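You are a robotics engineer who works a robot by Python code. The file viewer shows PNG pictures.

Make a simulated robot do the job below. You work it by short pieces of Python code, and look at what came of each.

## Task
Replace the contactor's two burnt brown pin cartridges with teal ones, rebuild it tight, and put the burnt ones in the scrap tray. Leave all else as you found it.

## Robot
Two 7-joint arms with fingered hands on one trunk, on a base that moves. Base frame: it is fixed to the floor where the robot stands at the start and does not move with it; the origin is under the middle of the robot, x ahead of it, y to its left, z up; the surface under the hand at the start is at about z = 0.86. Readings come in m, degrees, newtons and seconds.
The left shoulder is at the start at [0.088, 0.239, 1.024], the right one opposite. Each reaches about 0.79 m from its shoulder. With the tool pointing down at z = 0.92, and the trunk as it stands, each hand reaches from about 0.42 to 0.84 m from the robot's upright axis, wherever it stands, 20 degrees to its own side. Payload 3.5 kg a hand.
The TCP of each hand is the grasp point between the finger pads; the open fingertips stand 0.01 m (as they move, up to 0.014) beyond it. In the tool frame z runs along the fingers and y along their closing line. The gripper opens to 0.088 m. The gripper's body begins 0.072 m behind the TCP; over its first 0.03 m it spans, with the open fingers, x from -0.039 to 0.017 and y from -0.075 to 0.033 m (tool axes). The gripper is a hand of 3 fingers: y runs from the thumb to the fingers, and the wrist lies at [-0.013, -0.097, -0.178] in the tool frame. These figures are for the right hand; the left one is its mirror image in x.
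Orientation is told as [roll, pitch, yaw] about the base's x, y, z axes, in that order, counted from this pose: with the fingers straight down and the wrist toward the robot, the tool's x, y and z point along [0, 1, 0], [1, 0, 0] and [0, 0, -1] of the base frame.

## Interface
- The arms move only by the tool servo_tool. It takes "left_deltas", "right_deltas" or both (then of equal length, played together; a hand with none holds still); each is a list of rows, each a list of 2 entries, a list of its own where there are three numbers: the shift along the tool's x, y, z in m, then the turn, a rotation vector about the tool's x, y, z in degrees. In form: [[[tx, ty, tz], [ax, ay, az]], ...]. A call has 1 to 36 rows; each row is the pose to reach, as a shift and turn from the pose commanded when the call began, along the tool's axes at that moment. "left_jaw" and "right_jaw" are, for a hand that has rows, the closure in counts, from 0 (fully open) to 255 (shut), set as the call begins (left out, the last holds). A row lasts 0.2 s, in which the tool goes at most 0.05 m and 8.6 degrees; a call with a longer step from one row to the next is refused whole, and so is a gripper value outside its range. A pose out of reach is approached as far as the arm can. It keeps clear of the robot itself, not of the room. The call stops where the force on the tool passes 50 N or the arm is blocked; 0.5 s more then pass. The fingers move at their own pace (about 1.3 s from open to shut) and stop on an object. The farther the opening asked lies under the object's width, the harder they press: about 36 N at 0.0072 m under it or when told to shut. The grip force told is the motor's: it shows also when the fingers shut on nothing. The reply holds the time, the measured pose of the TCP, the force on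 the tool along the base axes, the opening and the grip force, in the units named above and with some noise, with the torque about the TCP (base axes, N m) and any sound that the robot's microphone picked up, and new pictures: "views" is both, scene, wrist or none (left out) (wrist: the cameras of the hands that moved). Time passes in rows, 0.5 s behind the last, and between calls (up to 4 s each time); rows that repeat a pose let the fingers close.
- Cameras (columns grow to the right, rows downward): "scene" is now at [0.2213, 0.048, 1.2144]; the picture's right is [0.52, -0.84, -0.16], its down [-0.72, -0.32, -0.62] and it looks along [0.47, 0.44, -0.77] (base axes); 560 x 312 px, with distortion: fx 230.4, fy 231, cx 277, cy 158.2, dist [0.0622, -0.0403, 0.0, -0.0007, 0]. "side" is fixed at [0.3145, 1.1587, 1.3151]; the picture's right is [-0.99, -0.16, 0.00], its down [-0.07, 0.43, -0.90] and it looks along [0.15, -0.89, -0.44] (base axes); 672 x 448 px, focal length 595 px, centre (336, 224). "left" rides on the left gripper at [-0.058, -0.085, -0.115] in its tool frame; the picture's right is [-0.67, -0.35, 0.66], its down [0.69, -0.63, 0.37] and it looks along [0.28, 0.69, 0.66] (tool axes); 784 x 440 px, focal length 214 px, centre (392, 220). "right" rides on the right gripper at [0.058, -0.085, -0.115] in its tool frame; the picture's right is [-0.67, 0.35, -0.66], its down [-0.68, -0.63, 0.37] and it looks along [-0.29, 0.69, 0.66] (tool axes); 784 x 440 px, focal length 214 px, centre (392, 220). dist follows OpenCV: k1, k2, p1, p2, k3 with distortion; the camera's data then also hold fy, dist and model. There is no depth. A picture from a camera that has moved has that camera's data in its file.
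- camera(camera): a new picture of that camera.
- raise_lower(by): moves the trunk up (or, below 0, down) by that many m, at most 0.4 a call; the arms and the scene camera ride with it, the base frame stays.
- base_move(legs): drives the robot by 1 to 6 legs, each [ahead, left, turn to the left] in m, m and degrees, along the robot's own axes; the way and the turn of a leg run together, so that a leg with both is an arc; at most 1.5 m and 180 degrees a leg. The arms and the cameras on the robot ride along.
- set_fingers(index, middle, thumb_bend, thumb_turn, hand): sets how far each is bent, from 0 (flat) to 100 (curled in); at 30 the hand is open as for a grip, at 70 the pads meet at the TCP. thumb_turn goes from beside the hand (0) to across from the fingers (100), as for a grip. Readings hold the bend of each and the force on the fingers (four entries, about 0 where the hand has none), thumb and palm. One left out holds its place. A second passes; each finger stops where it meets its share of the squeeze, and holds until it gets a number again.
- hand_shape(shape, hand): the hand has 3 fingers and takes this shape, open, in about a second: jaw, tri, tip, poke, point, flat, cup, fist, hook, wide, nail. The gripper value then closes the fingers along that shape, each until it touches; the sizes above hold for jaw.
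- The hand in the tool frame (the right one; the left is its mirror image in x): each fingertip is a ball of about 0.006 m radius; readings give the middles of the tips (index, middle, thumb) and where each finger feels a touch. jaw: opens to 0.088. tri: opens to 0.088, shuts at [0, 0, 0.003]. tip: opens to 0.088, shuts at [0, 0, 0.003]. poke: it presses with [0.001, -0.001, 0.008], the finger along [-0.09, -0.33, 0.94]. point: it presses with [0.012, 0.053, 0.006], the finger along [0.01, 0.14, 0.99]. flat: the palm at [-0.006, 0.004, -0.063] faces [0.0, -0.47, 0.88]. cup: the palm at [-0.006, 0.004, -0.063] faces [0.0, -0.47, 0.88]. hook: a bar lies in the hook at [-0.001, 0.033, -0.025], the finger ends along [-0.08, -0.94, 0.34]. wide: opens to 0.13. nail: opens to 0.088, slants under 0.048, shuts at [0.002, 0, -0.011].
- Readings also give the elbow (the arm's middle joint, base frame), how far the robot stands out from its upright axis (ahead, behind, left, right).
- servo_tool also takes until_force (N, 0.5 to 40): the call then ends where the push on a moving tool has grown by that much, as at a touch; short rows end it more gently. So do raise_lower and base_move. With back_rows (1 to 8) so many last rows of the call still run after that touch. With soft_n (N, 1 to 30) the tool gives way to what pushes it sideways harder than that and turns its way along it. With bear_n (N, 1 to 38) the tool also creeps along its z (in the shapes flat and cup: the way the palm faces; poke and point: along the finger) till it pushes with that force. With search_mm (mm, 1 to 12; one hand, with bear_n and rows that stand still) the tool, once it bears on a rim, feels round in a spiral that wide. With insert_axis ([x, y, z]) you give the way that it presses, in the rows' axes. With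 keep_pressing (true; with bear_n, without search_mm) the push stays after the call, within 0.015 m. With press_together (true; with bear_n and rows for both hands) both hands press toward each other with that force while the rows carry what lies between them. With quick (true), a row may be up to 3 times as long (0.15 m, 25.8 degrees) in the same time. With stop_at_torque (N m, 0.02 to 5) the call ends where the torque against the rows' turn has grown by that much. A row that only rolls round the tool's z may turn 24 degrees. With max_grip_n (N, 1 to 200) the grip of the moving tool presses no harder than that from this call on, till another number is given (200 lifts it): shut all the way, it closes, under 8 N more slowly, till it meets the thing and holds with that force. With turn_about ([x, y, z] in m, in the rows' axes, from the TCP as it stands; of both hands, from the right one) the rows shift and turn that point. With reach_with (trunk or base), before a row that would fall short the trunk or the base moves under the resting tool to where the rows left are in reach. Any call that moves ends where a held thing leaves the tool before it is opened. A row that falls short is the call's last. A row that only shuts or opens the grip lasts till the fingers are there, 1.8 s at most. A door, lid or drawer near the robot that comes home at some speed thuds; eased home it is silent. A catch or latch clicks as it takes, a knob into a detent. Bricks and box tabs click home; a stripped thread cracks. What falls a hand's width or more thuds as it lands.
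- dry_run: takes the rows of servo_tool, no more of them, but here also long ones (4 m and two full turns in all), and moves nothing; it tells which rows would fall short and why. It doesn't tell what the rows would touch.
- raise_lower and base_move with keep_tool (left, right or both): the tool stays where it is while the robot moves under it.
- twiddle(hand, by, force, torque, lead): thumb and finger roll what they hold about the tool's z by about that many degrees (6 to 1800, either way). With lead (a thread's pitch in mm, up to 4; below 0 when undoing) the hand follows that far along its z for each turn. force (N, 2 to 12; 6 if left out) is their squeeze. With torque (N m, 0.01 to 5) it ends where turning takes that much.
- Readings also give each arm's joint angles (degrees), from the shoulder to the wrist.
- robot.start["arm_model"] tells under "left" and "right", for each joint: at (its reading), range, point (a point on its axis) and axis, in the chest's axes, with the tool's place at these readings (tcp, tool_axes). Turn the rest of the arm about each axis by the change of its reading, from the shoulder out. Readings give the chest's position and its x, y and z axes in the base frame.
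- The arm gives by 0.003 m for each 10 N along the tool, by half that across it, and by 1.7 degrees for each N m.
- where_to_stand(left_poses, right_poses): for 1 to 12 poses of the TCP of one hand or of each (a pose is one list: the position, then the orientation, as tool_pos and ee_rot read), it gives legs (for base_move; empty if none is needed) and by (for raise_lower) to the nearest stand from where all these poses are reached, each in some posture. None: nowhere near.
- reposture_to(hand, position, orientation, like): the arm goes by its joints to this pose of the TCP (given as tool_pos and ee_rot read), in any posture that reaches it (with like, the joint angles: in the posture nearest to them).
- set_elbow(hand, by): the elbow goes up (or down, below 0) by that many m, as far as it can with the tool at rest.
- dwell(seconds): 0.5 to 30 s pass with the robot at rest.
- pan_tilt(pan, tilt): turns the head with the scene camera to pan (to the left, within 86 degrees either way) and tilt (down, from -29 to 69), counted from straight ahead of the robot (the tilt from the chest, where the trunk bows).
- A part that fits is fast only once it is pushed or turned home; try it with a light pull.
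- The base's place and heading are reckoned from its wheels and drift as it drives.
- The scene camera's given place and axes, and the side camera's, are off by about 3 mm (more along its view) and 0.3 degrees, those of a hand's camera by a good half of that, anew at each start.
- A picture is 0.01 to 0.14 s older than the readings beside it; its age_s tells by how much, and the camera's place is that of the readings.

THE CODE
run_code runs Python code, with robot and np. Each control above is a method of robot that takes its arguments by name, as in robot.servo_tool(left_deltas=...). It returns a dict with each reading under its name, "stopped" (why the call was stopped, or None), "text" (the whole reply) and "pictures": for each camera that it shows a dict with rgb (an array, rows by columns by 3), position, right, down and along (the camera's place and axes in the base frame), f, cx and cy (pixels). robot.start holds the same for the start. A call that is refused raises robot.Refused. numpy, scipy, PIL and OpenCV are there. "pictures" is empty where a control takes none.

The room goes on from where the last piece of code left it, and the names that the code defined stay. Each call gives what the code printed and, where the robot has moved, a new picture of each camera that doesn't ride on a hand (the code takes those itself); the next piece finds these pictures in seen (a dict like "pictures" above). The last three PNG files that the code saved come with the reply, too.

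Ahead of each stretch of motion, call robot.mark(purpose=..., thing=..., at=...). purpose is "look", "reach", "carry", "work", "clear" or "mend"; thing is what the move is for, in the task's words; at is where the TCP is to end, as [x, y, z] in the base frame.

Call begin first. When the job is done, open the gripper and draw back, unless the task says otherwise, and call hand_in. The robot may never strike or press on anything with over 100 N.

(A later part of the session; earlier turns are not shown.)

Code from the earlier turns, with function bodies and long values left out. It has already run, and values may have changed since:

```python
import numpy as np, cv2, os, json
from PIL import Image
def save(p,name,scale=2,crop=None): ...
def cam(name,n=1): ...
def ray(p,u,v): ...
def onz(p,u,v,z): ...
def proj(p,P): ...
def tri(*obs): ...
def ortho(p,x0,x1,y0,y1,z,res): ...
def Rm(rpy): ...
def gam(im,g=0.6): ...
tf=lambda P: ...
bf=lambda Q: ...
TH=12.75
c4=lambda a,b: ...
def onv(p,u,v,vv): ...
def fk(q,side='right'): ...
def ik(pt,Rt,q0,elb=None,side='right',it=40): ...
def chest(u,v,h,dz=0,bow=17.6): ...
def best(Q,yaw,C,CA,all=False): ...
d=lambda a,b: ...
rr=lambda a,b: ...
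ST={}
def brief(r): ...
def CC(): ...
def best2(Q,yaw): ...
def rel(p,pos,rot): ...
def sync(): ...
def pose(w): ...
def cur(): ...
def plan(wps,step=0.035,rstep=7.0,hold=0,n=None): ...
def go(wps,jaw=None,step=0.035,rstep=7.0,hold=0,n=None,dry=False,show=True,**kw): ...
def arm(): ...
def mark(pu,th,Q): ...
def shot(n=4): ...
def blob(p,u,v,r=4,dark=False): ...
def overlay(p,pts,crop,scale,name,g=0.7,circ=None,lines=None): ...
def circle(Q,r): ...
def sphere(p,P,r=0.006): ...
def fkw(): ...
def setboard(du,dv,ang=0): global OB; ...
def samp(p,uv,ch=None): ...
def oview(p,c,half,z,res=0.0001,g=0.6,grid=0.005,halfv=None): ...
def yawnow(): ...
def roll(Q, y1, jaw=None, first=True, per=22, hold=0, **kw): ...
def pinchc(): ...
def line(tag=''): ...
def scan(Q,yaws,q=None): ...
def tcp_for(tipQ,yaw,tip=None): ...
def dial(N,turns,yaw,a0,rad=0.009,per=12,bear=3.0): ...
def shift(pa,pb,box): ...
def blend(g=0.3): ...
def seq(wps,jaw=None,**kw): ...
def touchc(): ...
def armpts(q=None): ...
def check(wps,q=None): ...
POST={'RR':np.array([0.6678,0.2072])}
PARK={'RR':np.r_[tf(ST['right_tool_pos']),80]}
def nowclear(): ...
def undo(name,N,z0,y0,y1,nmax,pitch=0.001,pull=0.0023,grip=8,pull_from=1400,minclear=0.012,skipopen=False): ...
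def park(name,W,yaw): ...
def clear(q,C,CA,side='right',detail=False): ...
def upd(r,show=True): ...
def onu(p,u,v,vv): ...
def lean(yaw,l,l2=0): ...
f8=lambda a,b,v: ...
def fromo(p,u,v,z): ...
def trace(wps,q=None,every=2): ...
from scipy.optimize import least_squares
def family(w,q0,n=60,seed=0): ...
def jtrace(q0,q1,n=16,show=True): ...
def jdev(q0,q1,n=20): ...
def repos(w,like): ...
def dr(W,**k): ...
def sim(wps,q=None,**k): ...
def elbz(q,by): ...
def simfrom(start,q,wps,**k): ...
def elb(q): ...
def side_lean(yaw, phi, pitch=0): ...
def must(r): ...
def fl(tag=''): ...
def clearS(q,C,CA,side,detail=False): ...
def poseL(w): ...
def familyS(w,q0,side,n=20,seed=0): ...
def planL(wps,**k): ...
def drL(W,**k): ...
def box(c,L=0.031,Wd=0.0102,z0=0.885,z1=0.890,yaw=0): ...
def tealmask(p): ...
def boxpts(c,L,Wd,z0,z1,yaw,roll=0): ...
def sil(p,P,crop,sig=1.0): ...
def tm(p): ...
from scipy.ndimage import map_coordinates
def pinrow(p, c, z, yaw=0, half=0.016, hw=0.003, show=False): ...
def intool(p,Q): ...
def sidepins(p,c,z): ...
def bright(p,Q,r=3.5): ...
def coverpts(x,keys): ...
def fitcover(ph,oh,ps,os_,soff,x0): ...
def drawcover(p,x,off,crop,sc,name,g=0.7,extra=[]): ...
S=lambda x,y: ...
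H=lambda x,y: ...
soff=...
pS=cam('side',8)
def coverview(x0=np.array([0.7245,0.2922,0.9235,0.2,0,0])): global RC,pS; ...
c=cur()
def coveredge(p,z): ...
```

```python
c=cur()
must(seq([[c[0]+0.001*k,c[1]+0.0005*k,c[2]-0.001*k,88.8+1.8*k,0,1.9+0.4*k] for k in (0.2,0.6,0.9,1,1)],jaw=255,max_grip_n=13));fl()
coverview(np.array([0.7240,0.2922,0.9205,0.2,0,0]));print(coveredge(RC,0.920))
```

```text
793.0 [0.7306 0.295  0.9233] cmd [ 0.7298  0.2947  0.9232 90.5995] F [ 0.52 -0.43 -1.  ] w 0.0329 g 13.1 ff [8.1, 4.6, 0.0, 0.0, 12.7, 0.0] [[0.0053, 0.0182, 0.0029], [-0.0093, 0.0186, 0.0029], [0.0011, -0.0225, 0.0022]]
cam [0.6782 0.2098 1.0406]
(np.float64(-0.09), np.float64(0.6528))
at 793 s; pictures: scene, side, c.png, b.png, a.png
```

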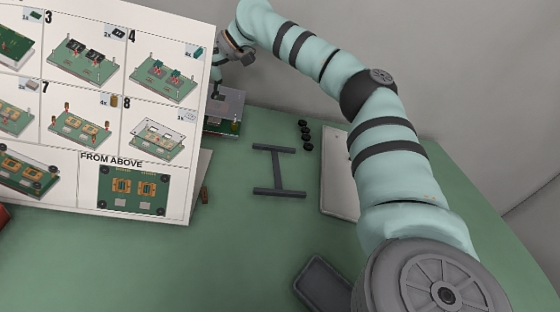

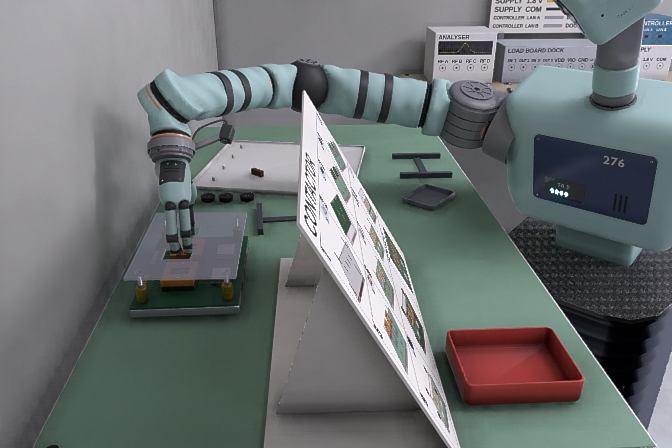

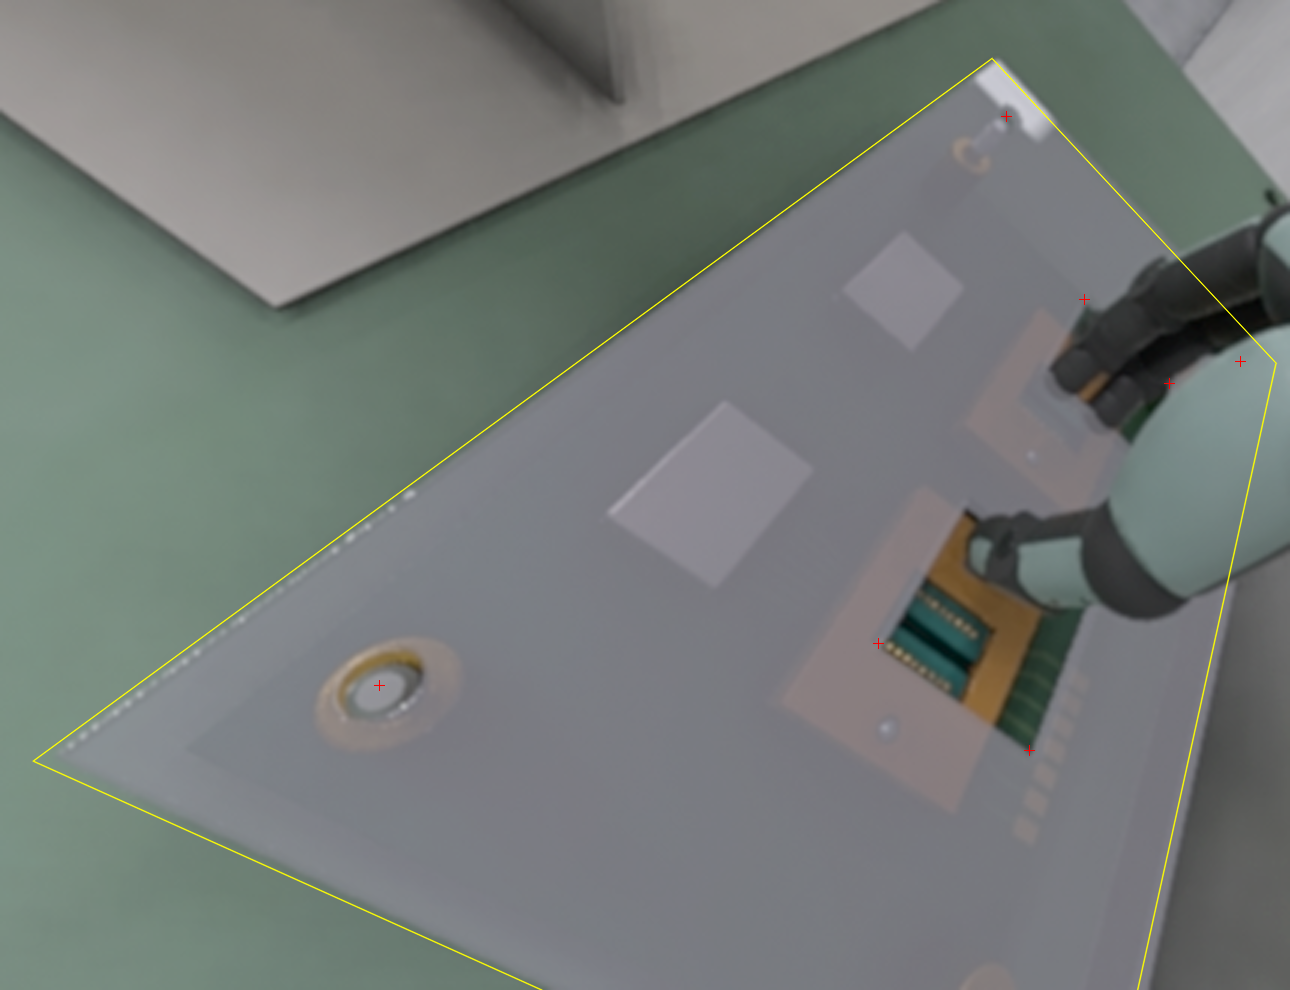

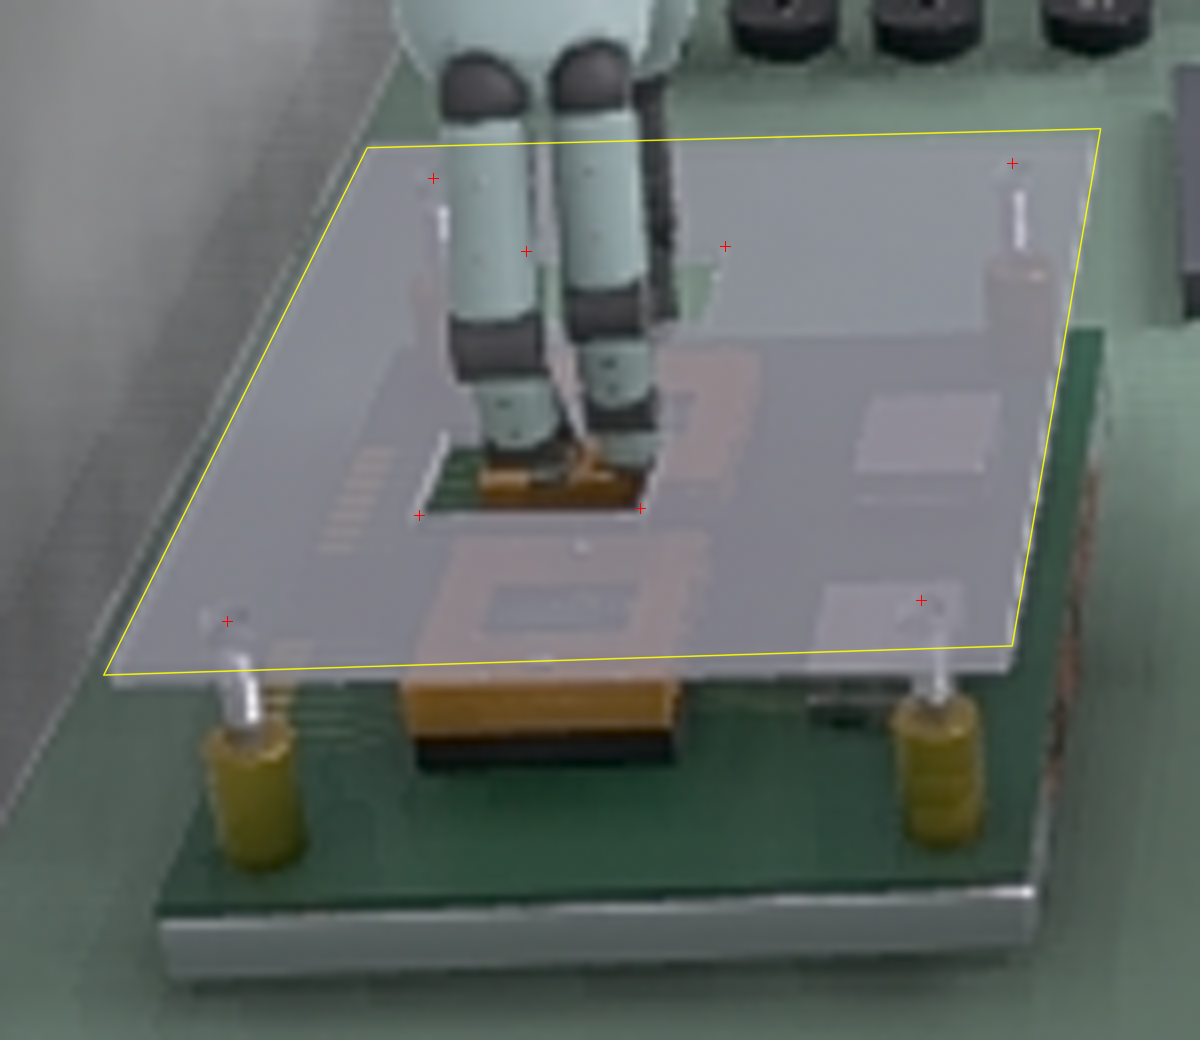

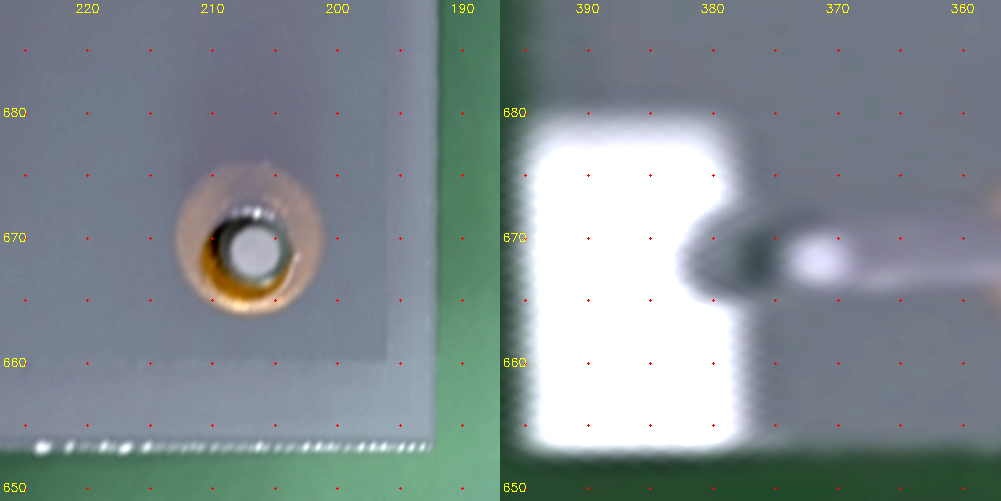

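```python
c=cur();Q0=[c[0]+0.0001,c[1]-0.0005]
r=seq([[*Q0,z,90.7,0,2.3] for z in (0.9225,0.921,0.9195,0.918,0.9165,0.915,0.913,0.911,0.909,0.9075,0.906,0.9045,0.903,0.902)],jaw=255,max_grip_n=13,until_force=3.5);fl();print(ST['right_wrist_torque'])
coverview(np.array([0.7240,0.2922,0.9034,0.2,0,0]))
```

```text
STOPPED stopped in row 14 (right hand): the force on the tool changed by as much as was asked; the commanded pose now lies on the row's line, as far along as the tool got
 796.3 [0.7307 0.2939 0.9069] cmd [ 0.7307  0.2939  0.9069 90.95  ] F [-0.02 -0.1   0.4 ] w 0.0329 g 13.4 ff [7.8, 5.3, 0.1, 0.0, 13.1, 0.1] [[0.0047, 0.0187, 0.0024], [-0.0084, 0.0186, 0.002], [-0.0005, -0.021, 0.0026]]
[-0.06, 0.0, -0.01]
cam [0.6792 0.2108 1.0243]
at 796 s; pictures: scene, side, c.png, b.png, a.png
```

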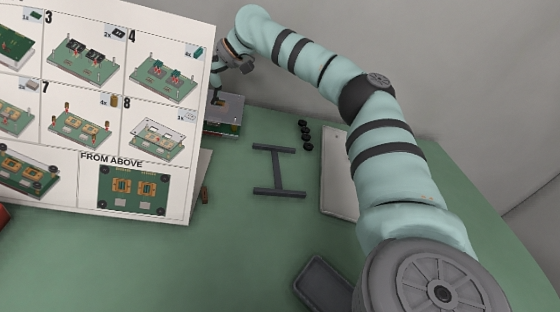

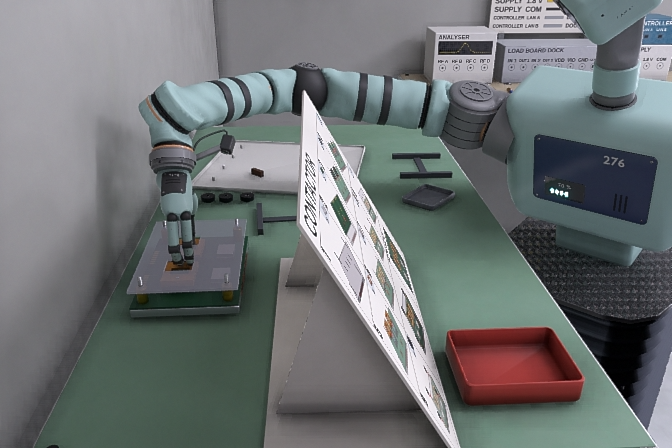

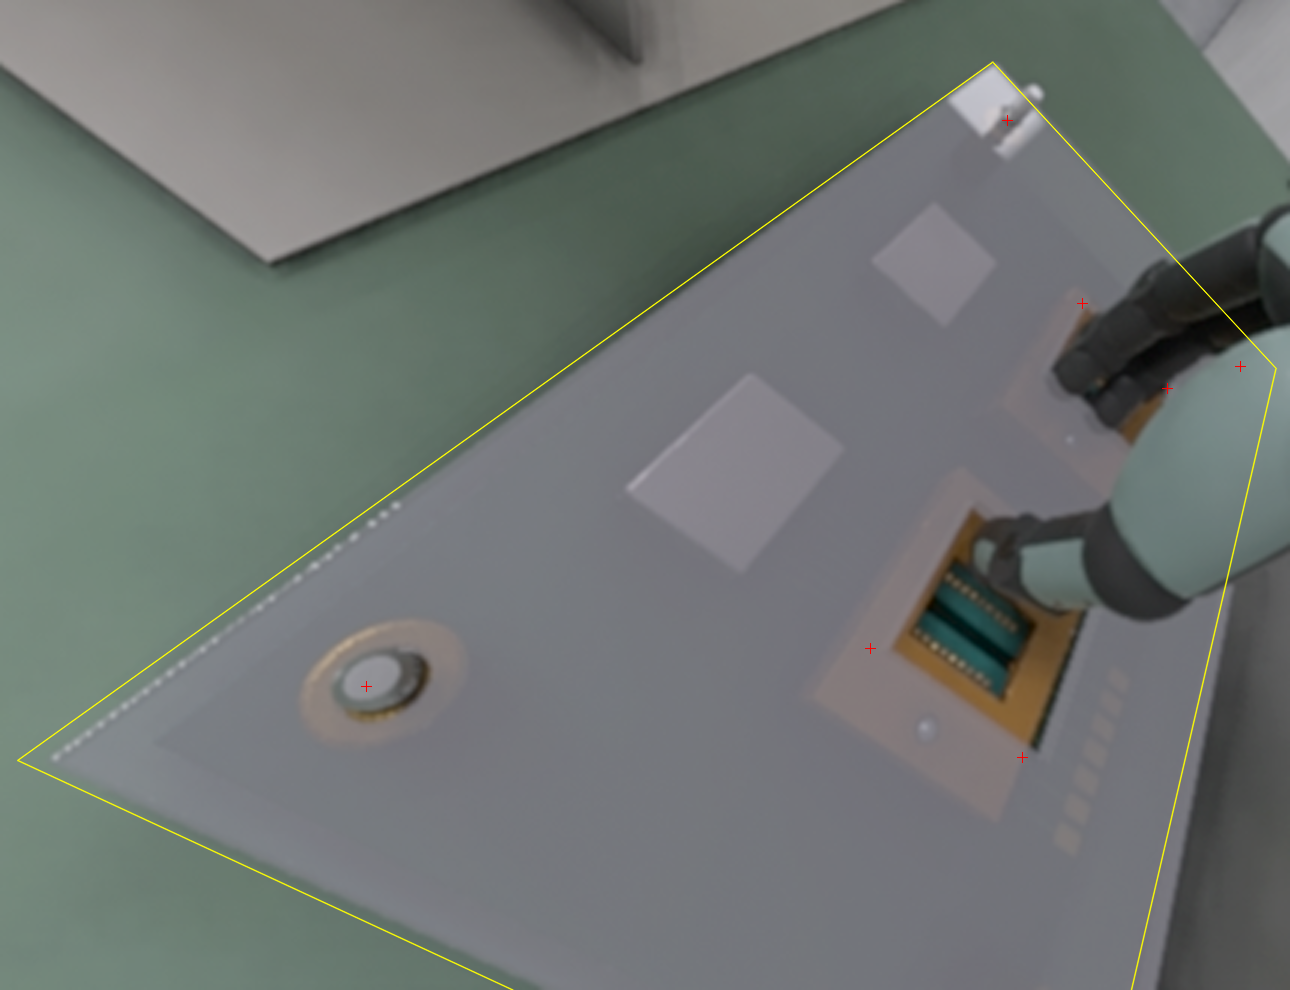

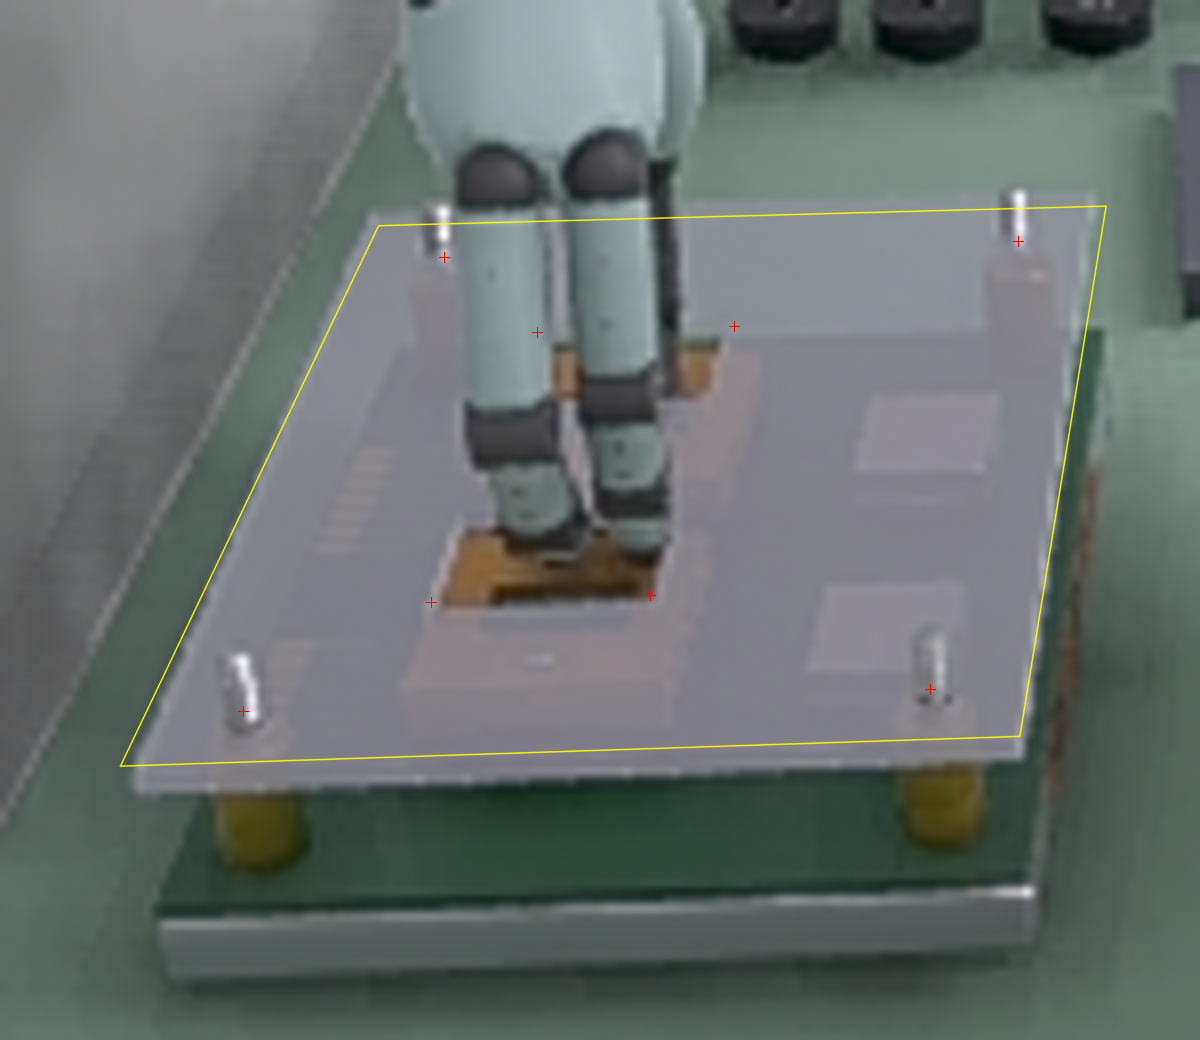

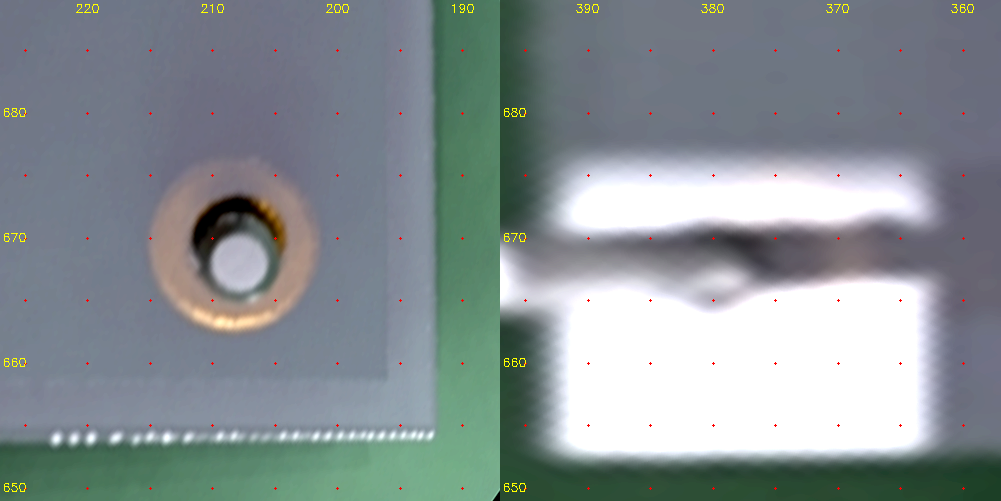

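```python
q_=np.array(ST['right_joint angles'])
for nm in ('RR','RW','LR','LW'):
    print(nm)
    C,CA=CC();Qp=[*POST[nm][:2],0.917]
    q0_,e=ik(CA.T@(bf(Qp)-C),CA.T@Rm([0,0,70+TH]),q_)
    for ys in (range(70,171,15),range(55,-66,-15)):
        q=q0_.copy();s=''
        for yaw in ys:
            q,e=ik(CA.T@(bf(Qp)-C),CA.T@Rm([0,0,yaw+TH]),q);d=clear(q,C,CA,detail=True);k=min(d,key=d.get)
            print('   ',yaw,q.round(),round(e,3),k,round(d[k],3))
            if e>0.01 or d[k]<0: break
```

```text
RR
    70 [ 94. 106. -76. 103. 124. -57.  10.] 0.0 upper 0.096
    85 [ 94. 104. -76.  97. 140. -62. -13.] 0.0 upper 0.096
    100 [ 93. 101. -76.  89. 152. -73. -30.] 0.0 disc 0.095
    115 [ 92.  96. -73.  81. 161. -86. -41.] 0.002 disc 0.072
    130 [  77.   87.  -48.   72.  161. -109.  -40.] 0.016 disc 0.052
    55 [ 95. 107. -76. 109. 109. -59.  36.] 0.0 cam 0.072
    40 [ 96. 106. -76. 113.  99. -67.  63.] 0.0 cam 0.045
    25 [ 98. 103. -76. 115.  95. -79.  86.] 0.0 cam 0.024
    10 [100.  99. -77. 115.  96. -93. 108.] 0.0 cam 0.024
    -5 [ 103.   95.  -78.  113.  102. -108.  129.] 0.0 disc 0.001
    -20 [ 106.   90.  -82.  109.  111. -121.  149.] 0.0 disc -0.017
RW
    70 [ 93.  92. -75.  68. 138. -68. -10.] 0.0 palm 0.028
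    85 [ 92.  87. -72.  57. 150. -80. -27.] 0.0 disc 0.008
    100 [ 94.  80. -70.  43. 160. -97. -39.] 0.0 disc -0.017
    55 [ 97.  95. -79.  77. 123. -61.  12.] 0.0 palm 0.028
    40 [100.  95. -83.  82. 109. -61.  37.] 0.0 palm 0.029
    25 [103.  94. -86.  86.  99. -68.  62.] 0.0 palm 0.03
    10 [106.  92. -88.  87.  95. -78.  84.] 0.0 palm 0.031
    -5 [109.  88. -90.  85.  96. -90. 104.] 0.0 palm 0.033
    -20 [ 111.   83.  -93.   81.  101. -101.  121.] 0.0 palm 0.034
    -35 [ 113.   78.  -96.   74.  109. -112.  137.] 0.0 palm 0.035
    -50 [ 114.   72.  -99.   65.  118. -121.  152.] 0.0 palm 0.036
    -65 [ 115.   66. -104.   53.  129. -130.  164.] 0.0 cam 0.024
LR
    70 [107.  77. -84.  83. 115. -60.  24.] 0.0 cam 0.02
    85 [104.  75. -79.  76. 129. -65.   0.] 0.0 cam 0.049
    100 [101.  71. -75.  66. 142. -75. -18.] 0.0 fore2 0.075
    115 [101.  65. -72.  55. 152. -89. -32.] 0.0 disc 0.072
    130 [ 102.   57.  -70.   39.  161. -108.  -42.] 0.0 disc 0.053
    145 [ 108.   40.  -57.    5.  161. -138.  -50.] 0.007 fore 0.001
    160 [ 108.   38.  -15.    5.  158. -161.  -18.] 0.148 fore -0.004
    55 [112.  77. -90.  87. 104. -61.  49.] 0.0 cam 0.001
    40 [116.  75. -95.  89.  97. -68.  73.] 0.0 disc 0.001
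    25 [120.  71. -99.  89.  97. -77.  93.] 0.0 fore2 -0.014
LW
    70 [104.  60. -77.  37. 132. -72.  -6.] 0.0 palm 0.028
    85 [107.  46. -73.   5. 146. -90. -31.] 0.008 disc 0.015
    100 [ 106.   47.  -80.    5.  161. -100.  -41.] 0.036 disc 0.01
    55 [107.  64. -86.  49. 121. -63.  17.] 0.0 palm 0.029
    40 [112.  65. -95.  55. 112. -62.  41.] 0.0 palm 0.03
    25 [ 116.   63. -101.   56.  106.  -66.   63.] 0.0 palm 0.031
    10 [ 118.   58. -106.   53.  106.  -74.   82.] 0.0 fore2 0.024
    -5 [ 119.   52. -109.   46.  110.  -83.   97.] 0.0 fore2 0.003
    -20 [ 117.   44. -111.   31.  117.  -94.  108.] 0.0 fore -0.022
at 796 s; pictures: none, as the robot has not moved
```

```python
c=cur();mark('clear','clear cover',[c[0],c[1],0.93])
must(seq([None,None,[c[0]+0.0005,c[1],c[2]+0.005,90.7,0,1.6],[c[0]+0.0005,c[1],c[2]+0.014,90,0,0.8],[c[0],c[1]-0.003,c[2]+0.026,89]],jaw=106));fl()
R86=shot(6);pS=cam('side',8);drawcover(pS,np.array([0.7240,0.2922,0.9034,0.2,0,0]),soff,[110,195,260,325],8,'b.png')
N0=PARK['RR'];mark('reach','thumb nut',[N0[0],N0[1],0.871])
upd(robot.hand_shape(shape='tip',hand='right'),False)
W=[[0.715,0.20,0.94,85],[0.68,0.06,0.92,76],[N0[0],N0[1],0.888,72]]
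Q,wc,we,N=sim(W);print(N,round(wc,3),round(we,3),Q[-1].round(),dr(W));assert wc>0.02 and we<0.002
must(go(W,jaw=146));blend(0.5)
R87=shot(6);save(gam(R87['rgb'],0.8),'c.png',5,crop=[290,170,490,350])
im=oview(R87,[N0[0],N0[1]],0.03,0.869,res=0.00007,g=0.6);Image.fromarray(im).save('a.png')
```

```text
798.6 [0.7305 0.2913 0.9306] cmd [ 0.7307  0.2909  0.9329 89.    ] F [-0.2   0.04 -0.2 ] w 0.0512 g 0.0 ff [0.1, 0.1, 0.0, 0.0, 0.0, 0.0] None
11 0.054 0.0 [ 85. 132. -89. 104. 156. -54. -39.] (11, 'every row is in reach')
t 802.2 uvz [0.6656 0.0123 0.8852] rot 0.2 -0.2 72.0 F [-0.6  0.5 -0.9] tq [0.0, 0.02, 0.03] w 0.0369 g 0.0 ff [0.1, 0.0, 0.0, 0.0, 0.1, 0.1]
    {"right joints allow a turn about the tool's z of": [50.0, -30.0]}
    q [87.4, 132.5, -90.1, 104.5, 155.2, -53.7, -38.3] elbow [ 0.404 -0.224  1.137] clear upper 0.094 trunk -0.111
at 802 s; pictures: scene, side, b.png, c.png, a.png
```

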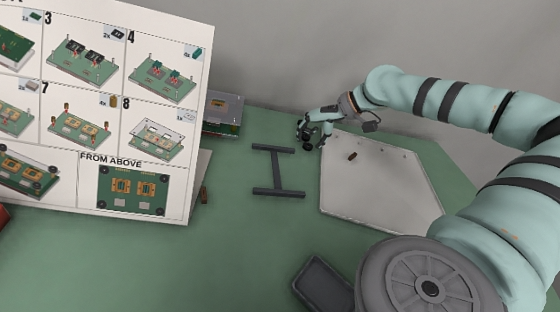

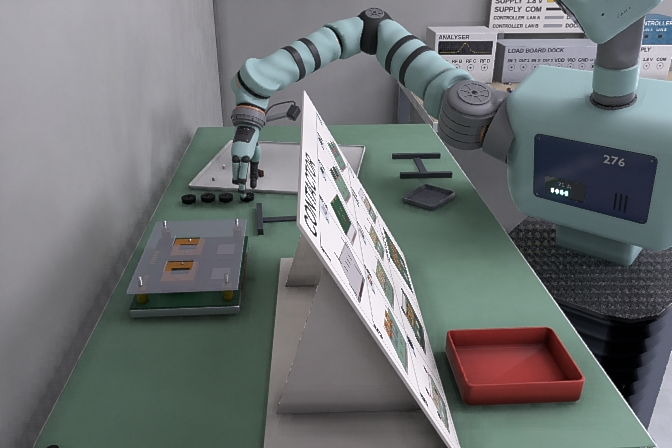

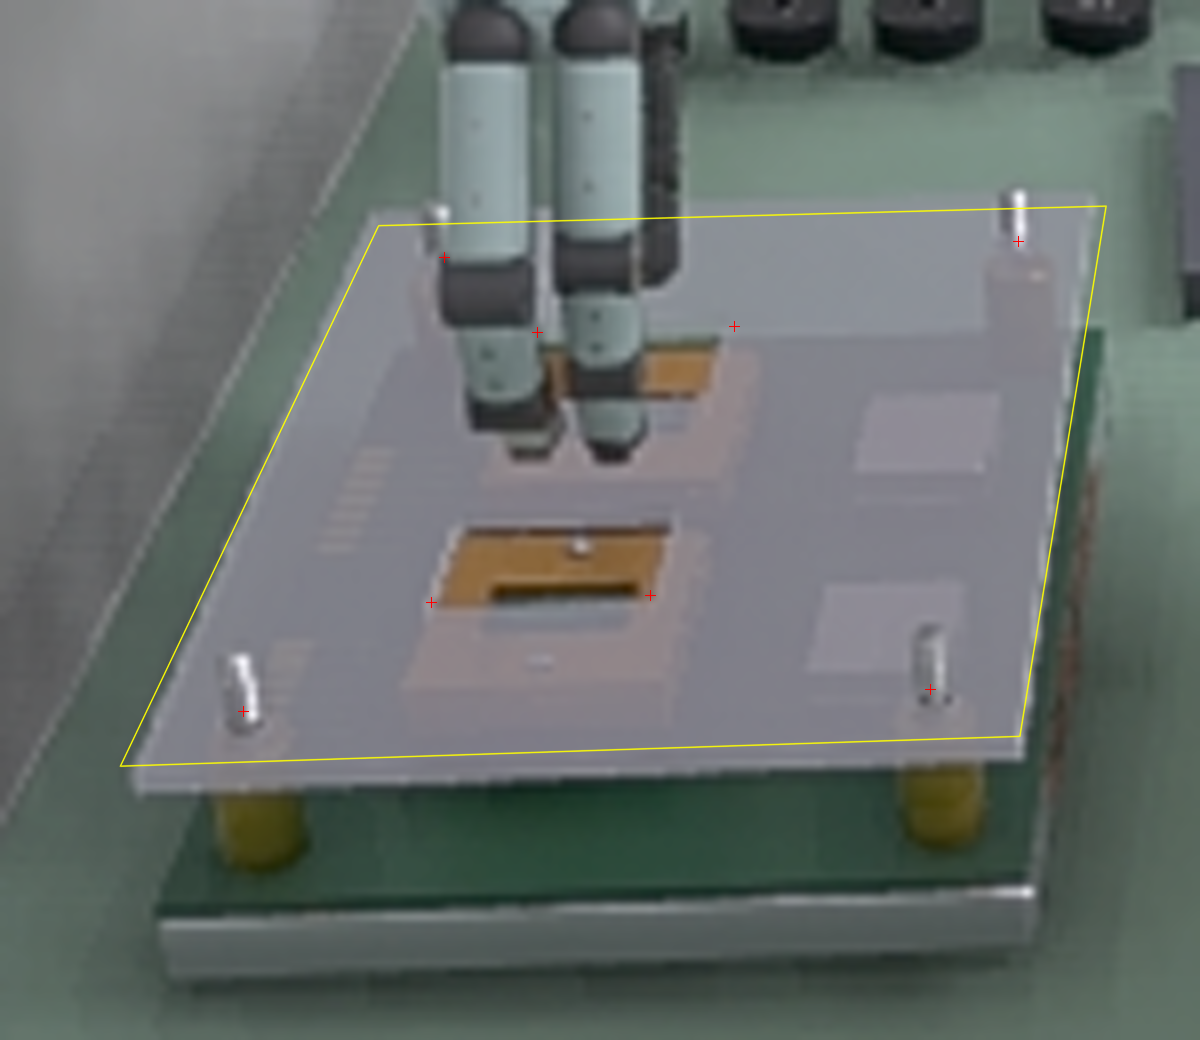

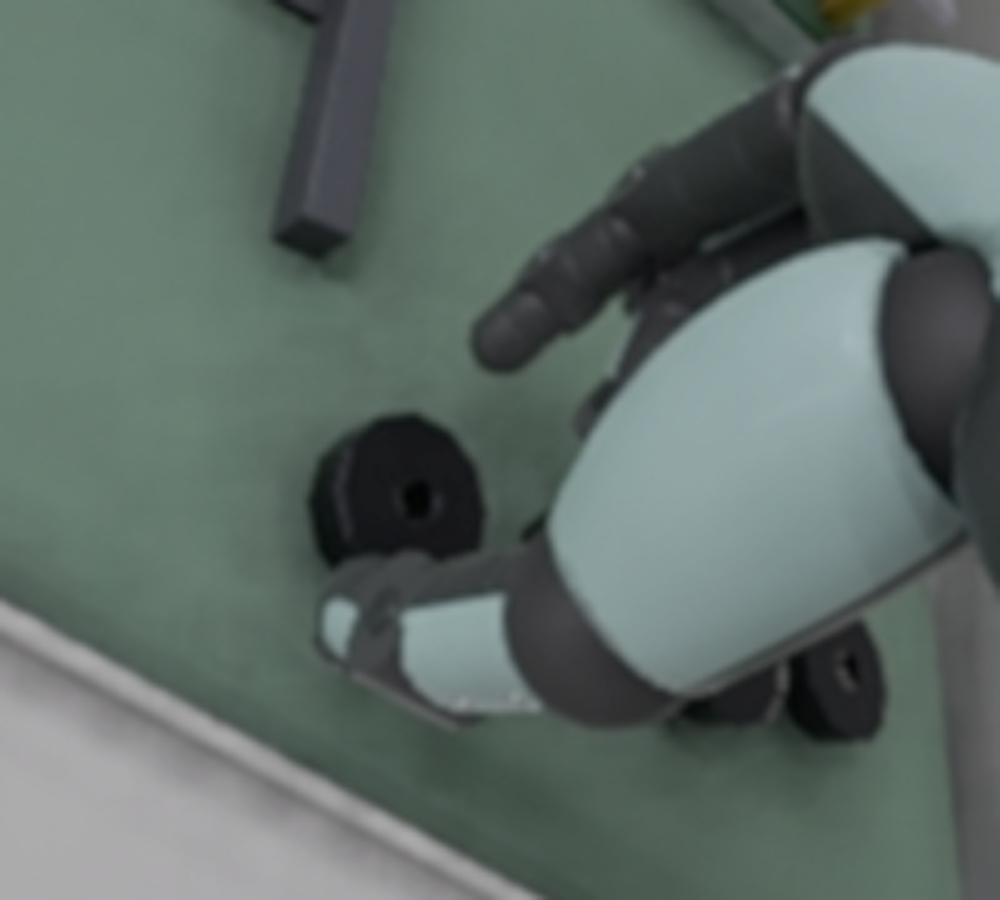

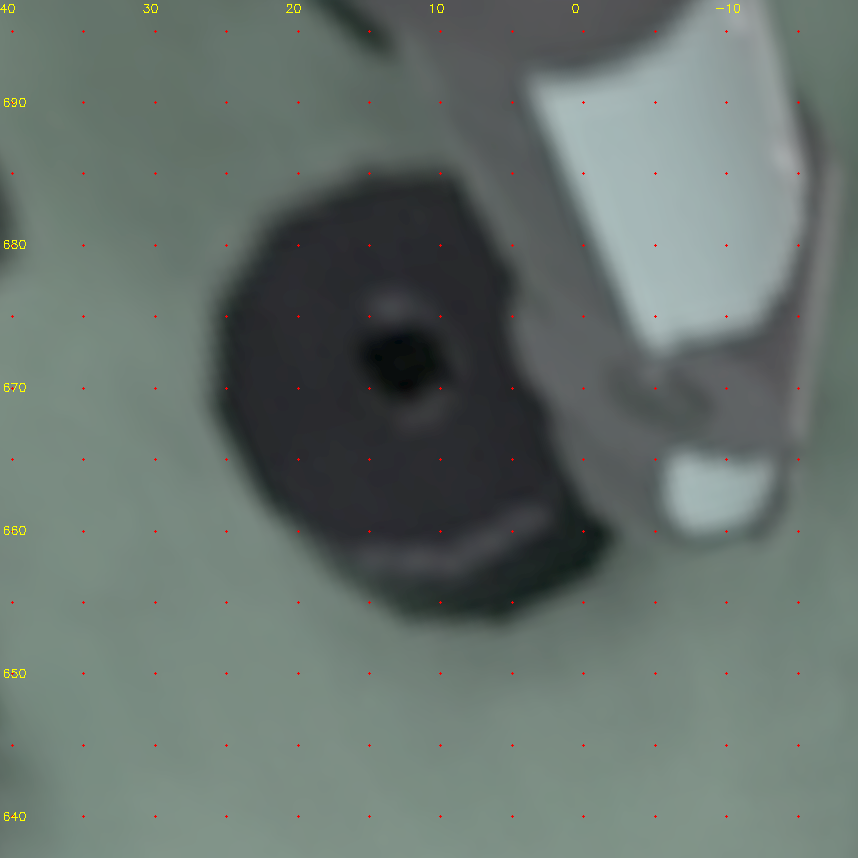

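```python
def nutfit(p,c0,z,h=0.009,R=0.0132,show=None):
    # dark silhouette of the nut's top, far half only (the near half shows its side and the thumb)
    cam_=tf(p['position']);g=p['rgb'].astype(np.float32).mean(2);c=np.array(c0[:2],float)
    for it in range(4):
        a0=np.arctan2(c[1]-cam_[1],c[0]-cam_[0]);P=[]
        for a in a0+np.radians(np.arange(-75,86,7.5)):
            r=np.arange(0.007,0.020,0.0001);e=np.array([np.cos(a),np.sin(a)])
            x=proj(p,bf(np.c_[c+r[:,None]*e,np.full(len(r),z)]))-0.5;m=map_coordinates(g,[x[:,1],x[:,0]],order=1)
            lo,hi=m[:15].mean(),m[-20:].mean()
            if hi>lo*1.9+5: P.append(c+r[np.argmax(m>(lo+hi)/2)]*e)
        P=np.array(P);s=least_squares(lambda x:np.linalg.norm(P-x,axis=1)-R,c,loss='soft_l1',f_scale=0.0003);c=s.x
    if show:
        overlay(p,[bf([*c,z])],[320,205,450,320],8,show,g=0.6,lines=[circle([*c,z],R)])
    return c,len(P),round(float(np.std(s.fun)),4)
print(nutfit(R87,[0.671,0.012],0.870))
c=cur();Q0=[c[0]+0.004,c[1]-0.0008]
r=go([[*Q0,0.879,72],[*Q0,0.866,72]],jaw=146,n=8,until_force=2.5);fl()
R88=shot(6);n=nutfit(R88,[0.670,0.011],0.870,show='c.png');print(n,intool(R88,[*n[0],0.870]),ST['right_fingertips'])
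```

```text
(array([0.6712, 0.0126]), 22, 0.001)
STOPPED: stopped in row 8 (right hand): the force on the tool changed by as much as was asked; the commanded pose now lies on the row's line, as far along as the tool got
t 804.4 uvz [0.6704 0.0116 0.8696] rot 0.1 0.0 72.2 F [0.6 0.1 0.8] tq [0.05, -0.02, -0.04] w 0.0369 g 0.0 ff [0.6, 0.0, 0.1, 0.0, 0.2, 0.0]
    {"right joints allow a turn about the tool's z of": [40.0, -40.0], 'stopped in row 8 (right hand)': "the force on the tool changed by as much as was asked; the commanded pose now lies on the row's line, as far along as the tool got"}
    q [87.6, 131.0, -93.1, 103.3, 155.6, -51.6, -41.4] elbow [ 0.411 -0.224  1.134] clear upper 0.094 trunk -0.111
 804.4 [0.6704 0.0116 0.8696] cmd [ 0.6704  0.0116  0.8696 72.15  ] F [0.63 0.06 0.8 ] w 0.0369 g 0.0 ff [0.6, 0.0, 0.1, 0.0, 0.2, 0.0] [[0.0034, 0.0258, 0.0104], None, None]
(array([0.672 , 0.0129]), 20, 0.0019) [-0.0011  0.0016 -0.0004] [[-0.0008, 0.024, 0.0029], [-0.0082, -0.0029, -0.0392], [-0.0001, -0.0253, 0.003]]
at 804 s; pictures: scene, side, c.png
```

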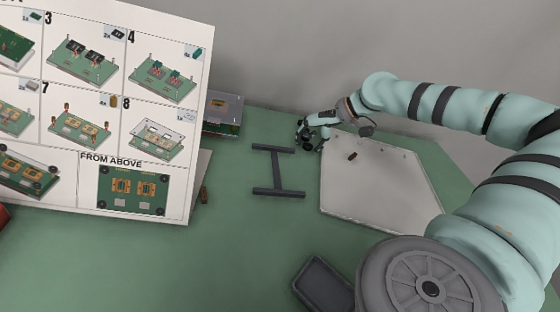

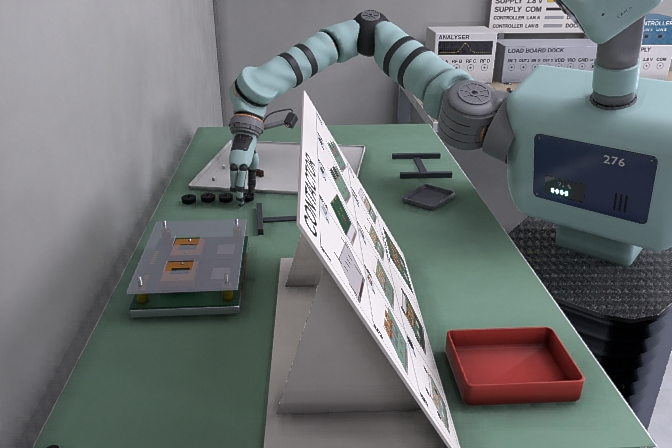

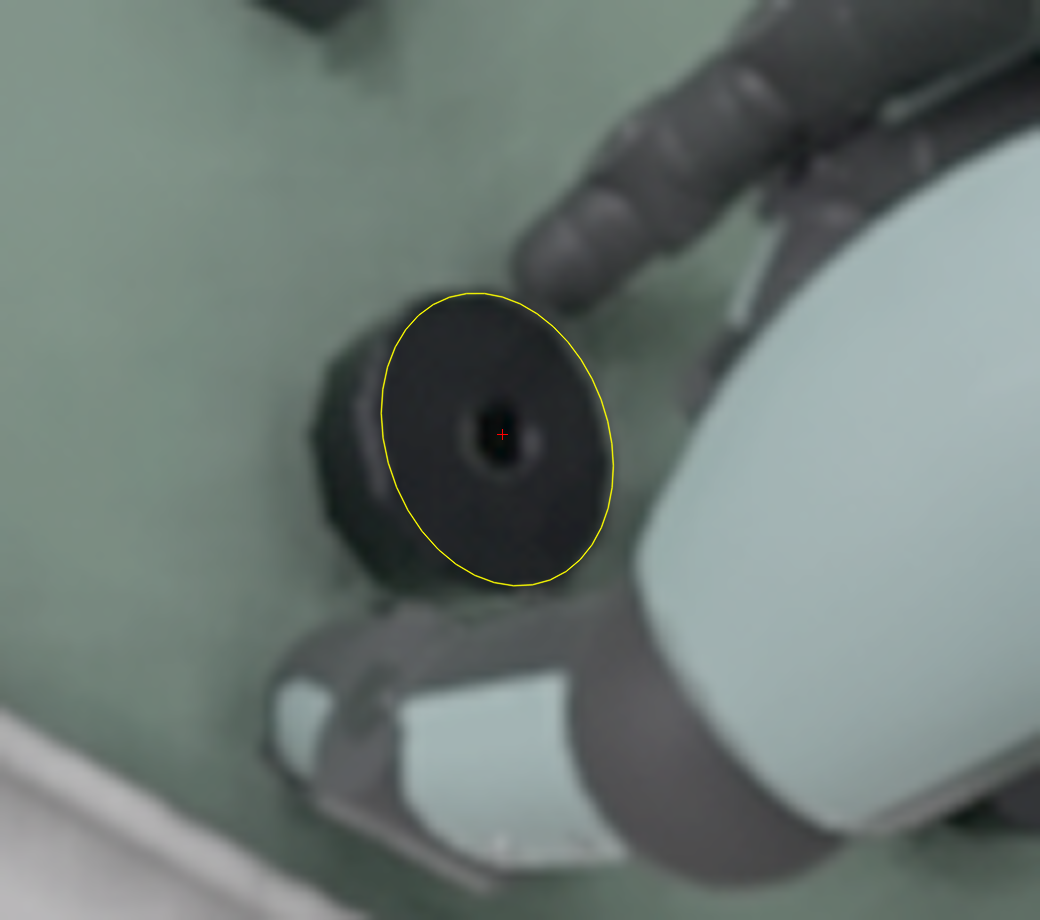

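```python
c=cur()
must(seq([[c[0]+0.0005,c[1],c[2],c[3]]],jaw=146));must(seq([None]*3,jaw=255,max_grip_n=9));fl('grip');print(ST['right_fingertips'])
def hole(p,c,z,r=3):
    x=proj(p,bf([*c[:2],z]));u,v=blob(p,x[0],x[1],r=r,dark=True);return tf(onz(p,u,v,z))
R89=shot(6);h=hole(R89,[0.671,0.012],0.870);print(h,intool(R89,h))
assert 0.018<ST['right_gripper_width']<0.026
c=cur();P=POST['RW']
W=[[c[0],c[1]+0.002,0.895,72],[0.74,0.11,0.93,72],[0.777,0.195,0.936,72],[P[0],P[1],0.929,72]]
Q,wc,we,N=sim(W,step=0.03);print(N,round(wc,3),round(we,3),Q[-1].round());assert wc>0.015 and we<0.002
mark('carry','thumb nut onto the far right post',[P[0],P[1],0.918])
must(go(W,jaw=255,max_grip_n=9,step=0.03,hold=1));blend(0.5);fl()
R90=shot(8);save(gam(R90['rgb'],0.7),'c.png',7,crop=[320,205,460,335])
pS=cam('side',8);save(gam(pS['rgb'],0.7),'b.png',18,crop=[140,195,195,245])
```

```text
grip 806.2 [0.6696 0.0096 0.871 ] cmd [ 0.6709  0.0116  0.8696 72.15  ] F [0.   0.55 1.39] w 0.0206 g 9.4 ff [4.2, 0.1, 0.0, 0.0, 2.3, 0.0] [[0.0011, 0.0166, 0.0074], None, [0.0014, -0.0113, 0.0035]]
[[0.0001, 0.0184, 0.0045], [-0.0074, -0.0034, -0.0397], [0.0002, -0.0166, 0.003]]
[0.6704 0.0139 0.87  ] [0.0006 0.0043 0.001 ]
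11 0.028 0.0 [ 93.  91. -72.  66. 139. -72. -12.]
t 809.0 uvz [0.7791 0.2053 0.9275] rot 0.0 0.0 71.7 F [-1.  -1.1  0.5] tq [-0.01, -0.03, -0.02] w 0.0219 g 9.1 ff [8.0, 0.0, 0.0, 0.0, 8.2, 0.0]
    {"right joints allow a turn about the tool's z of": [150.0, -40.0]}
    q [90.7, 91.8, -68.5, 67.5, 138.1, -72.4, -10.2] elbow [ 0.538 -0.072  1.084] clear palm 0.03 trunk -0.111
 809.0 [0.7791 0.2053 0.9275] cmd [ 0.7794  0.2066  0.9282 71.8775] F [-0.97 -1.11  0.5 ] w 0.0219 g 9.1 ff [8.0, 0.0, 0.0, 0.0, 8.2, 0.0] [[0.0005, 0.0135, 0.0025], None, [0.0013, -0.0123, 0.0014]]
at 809 s; pictures: scene, side, c.png, b.png
```

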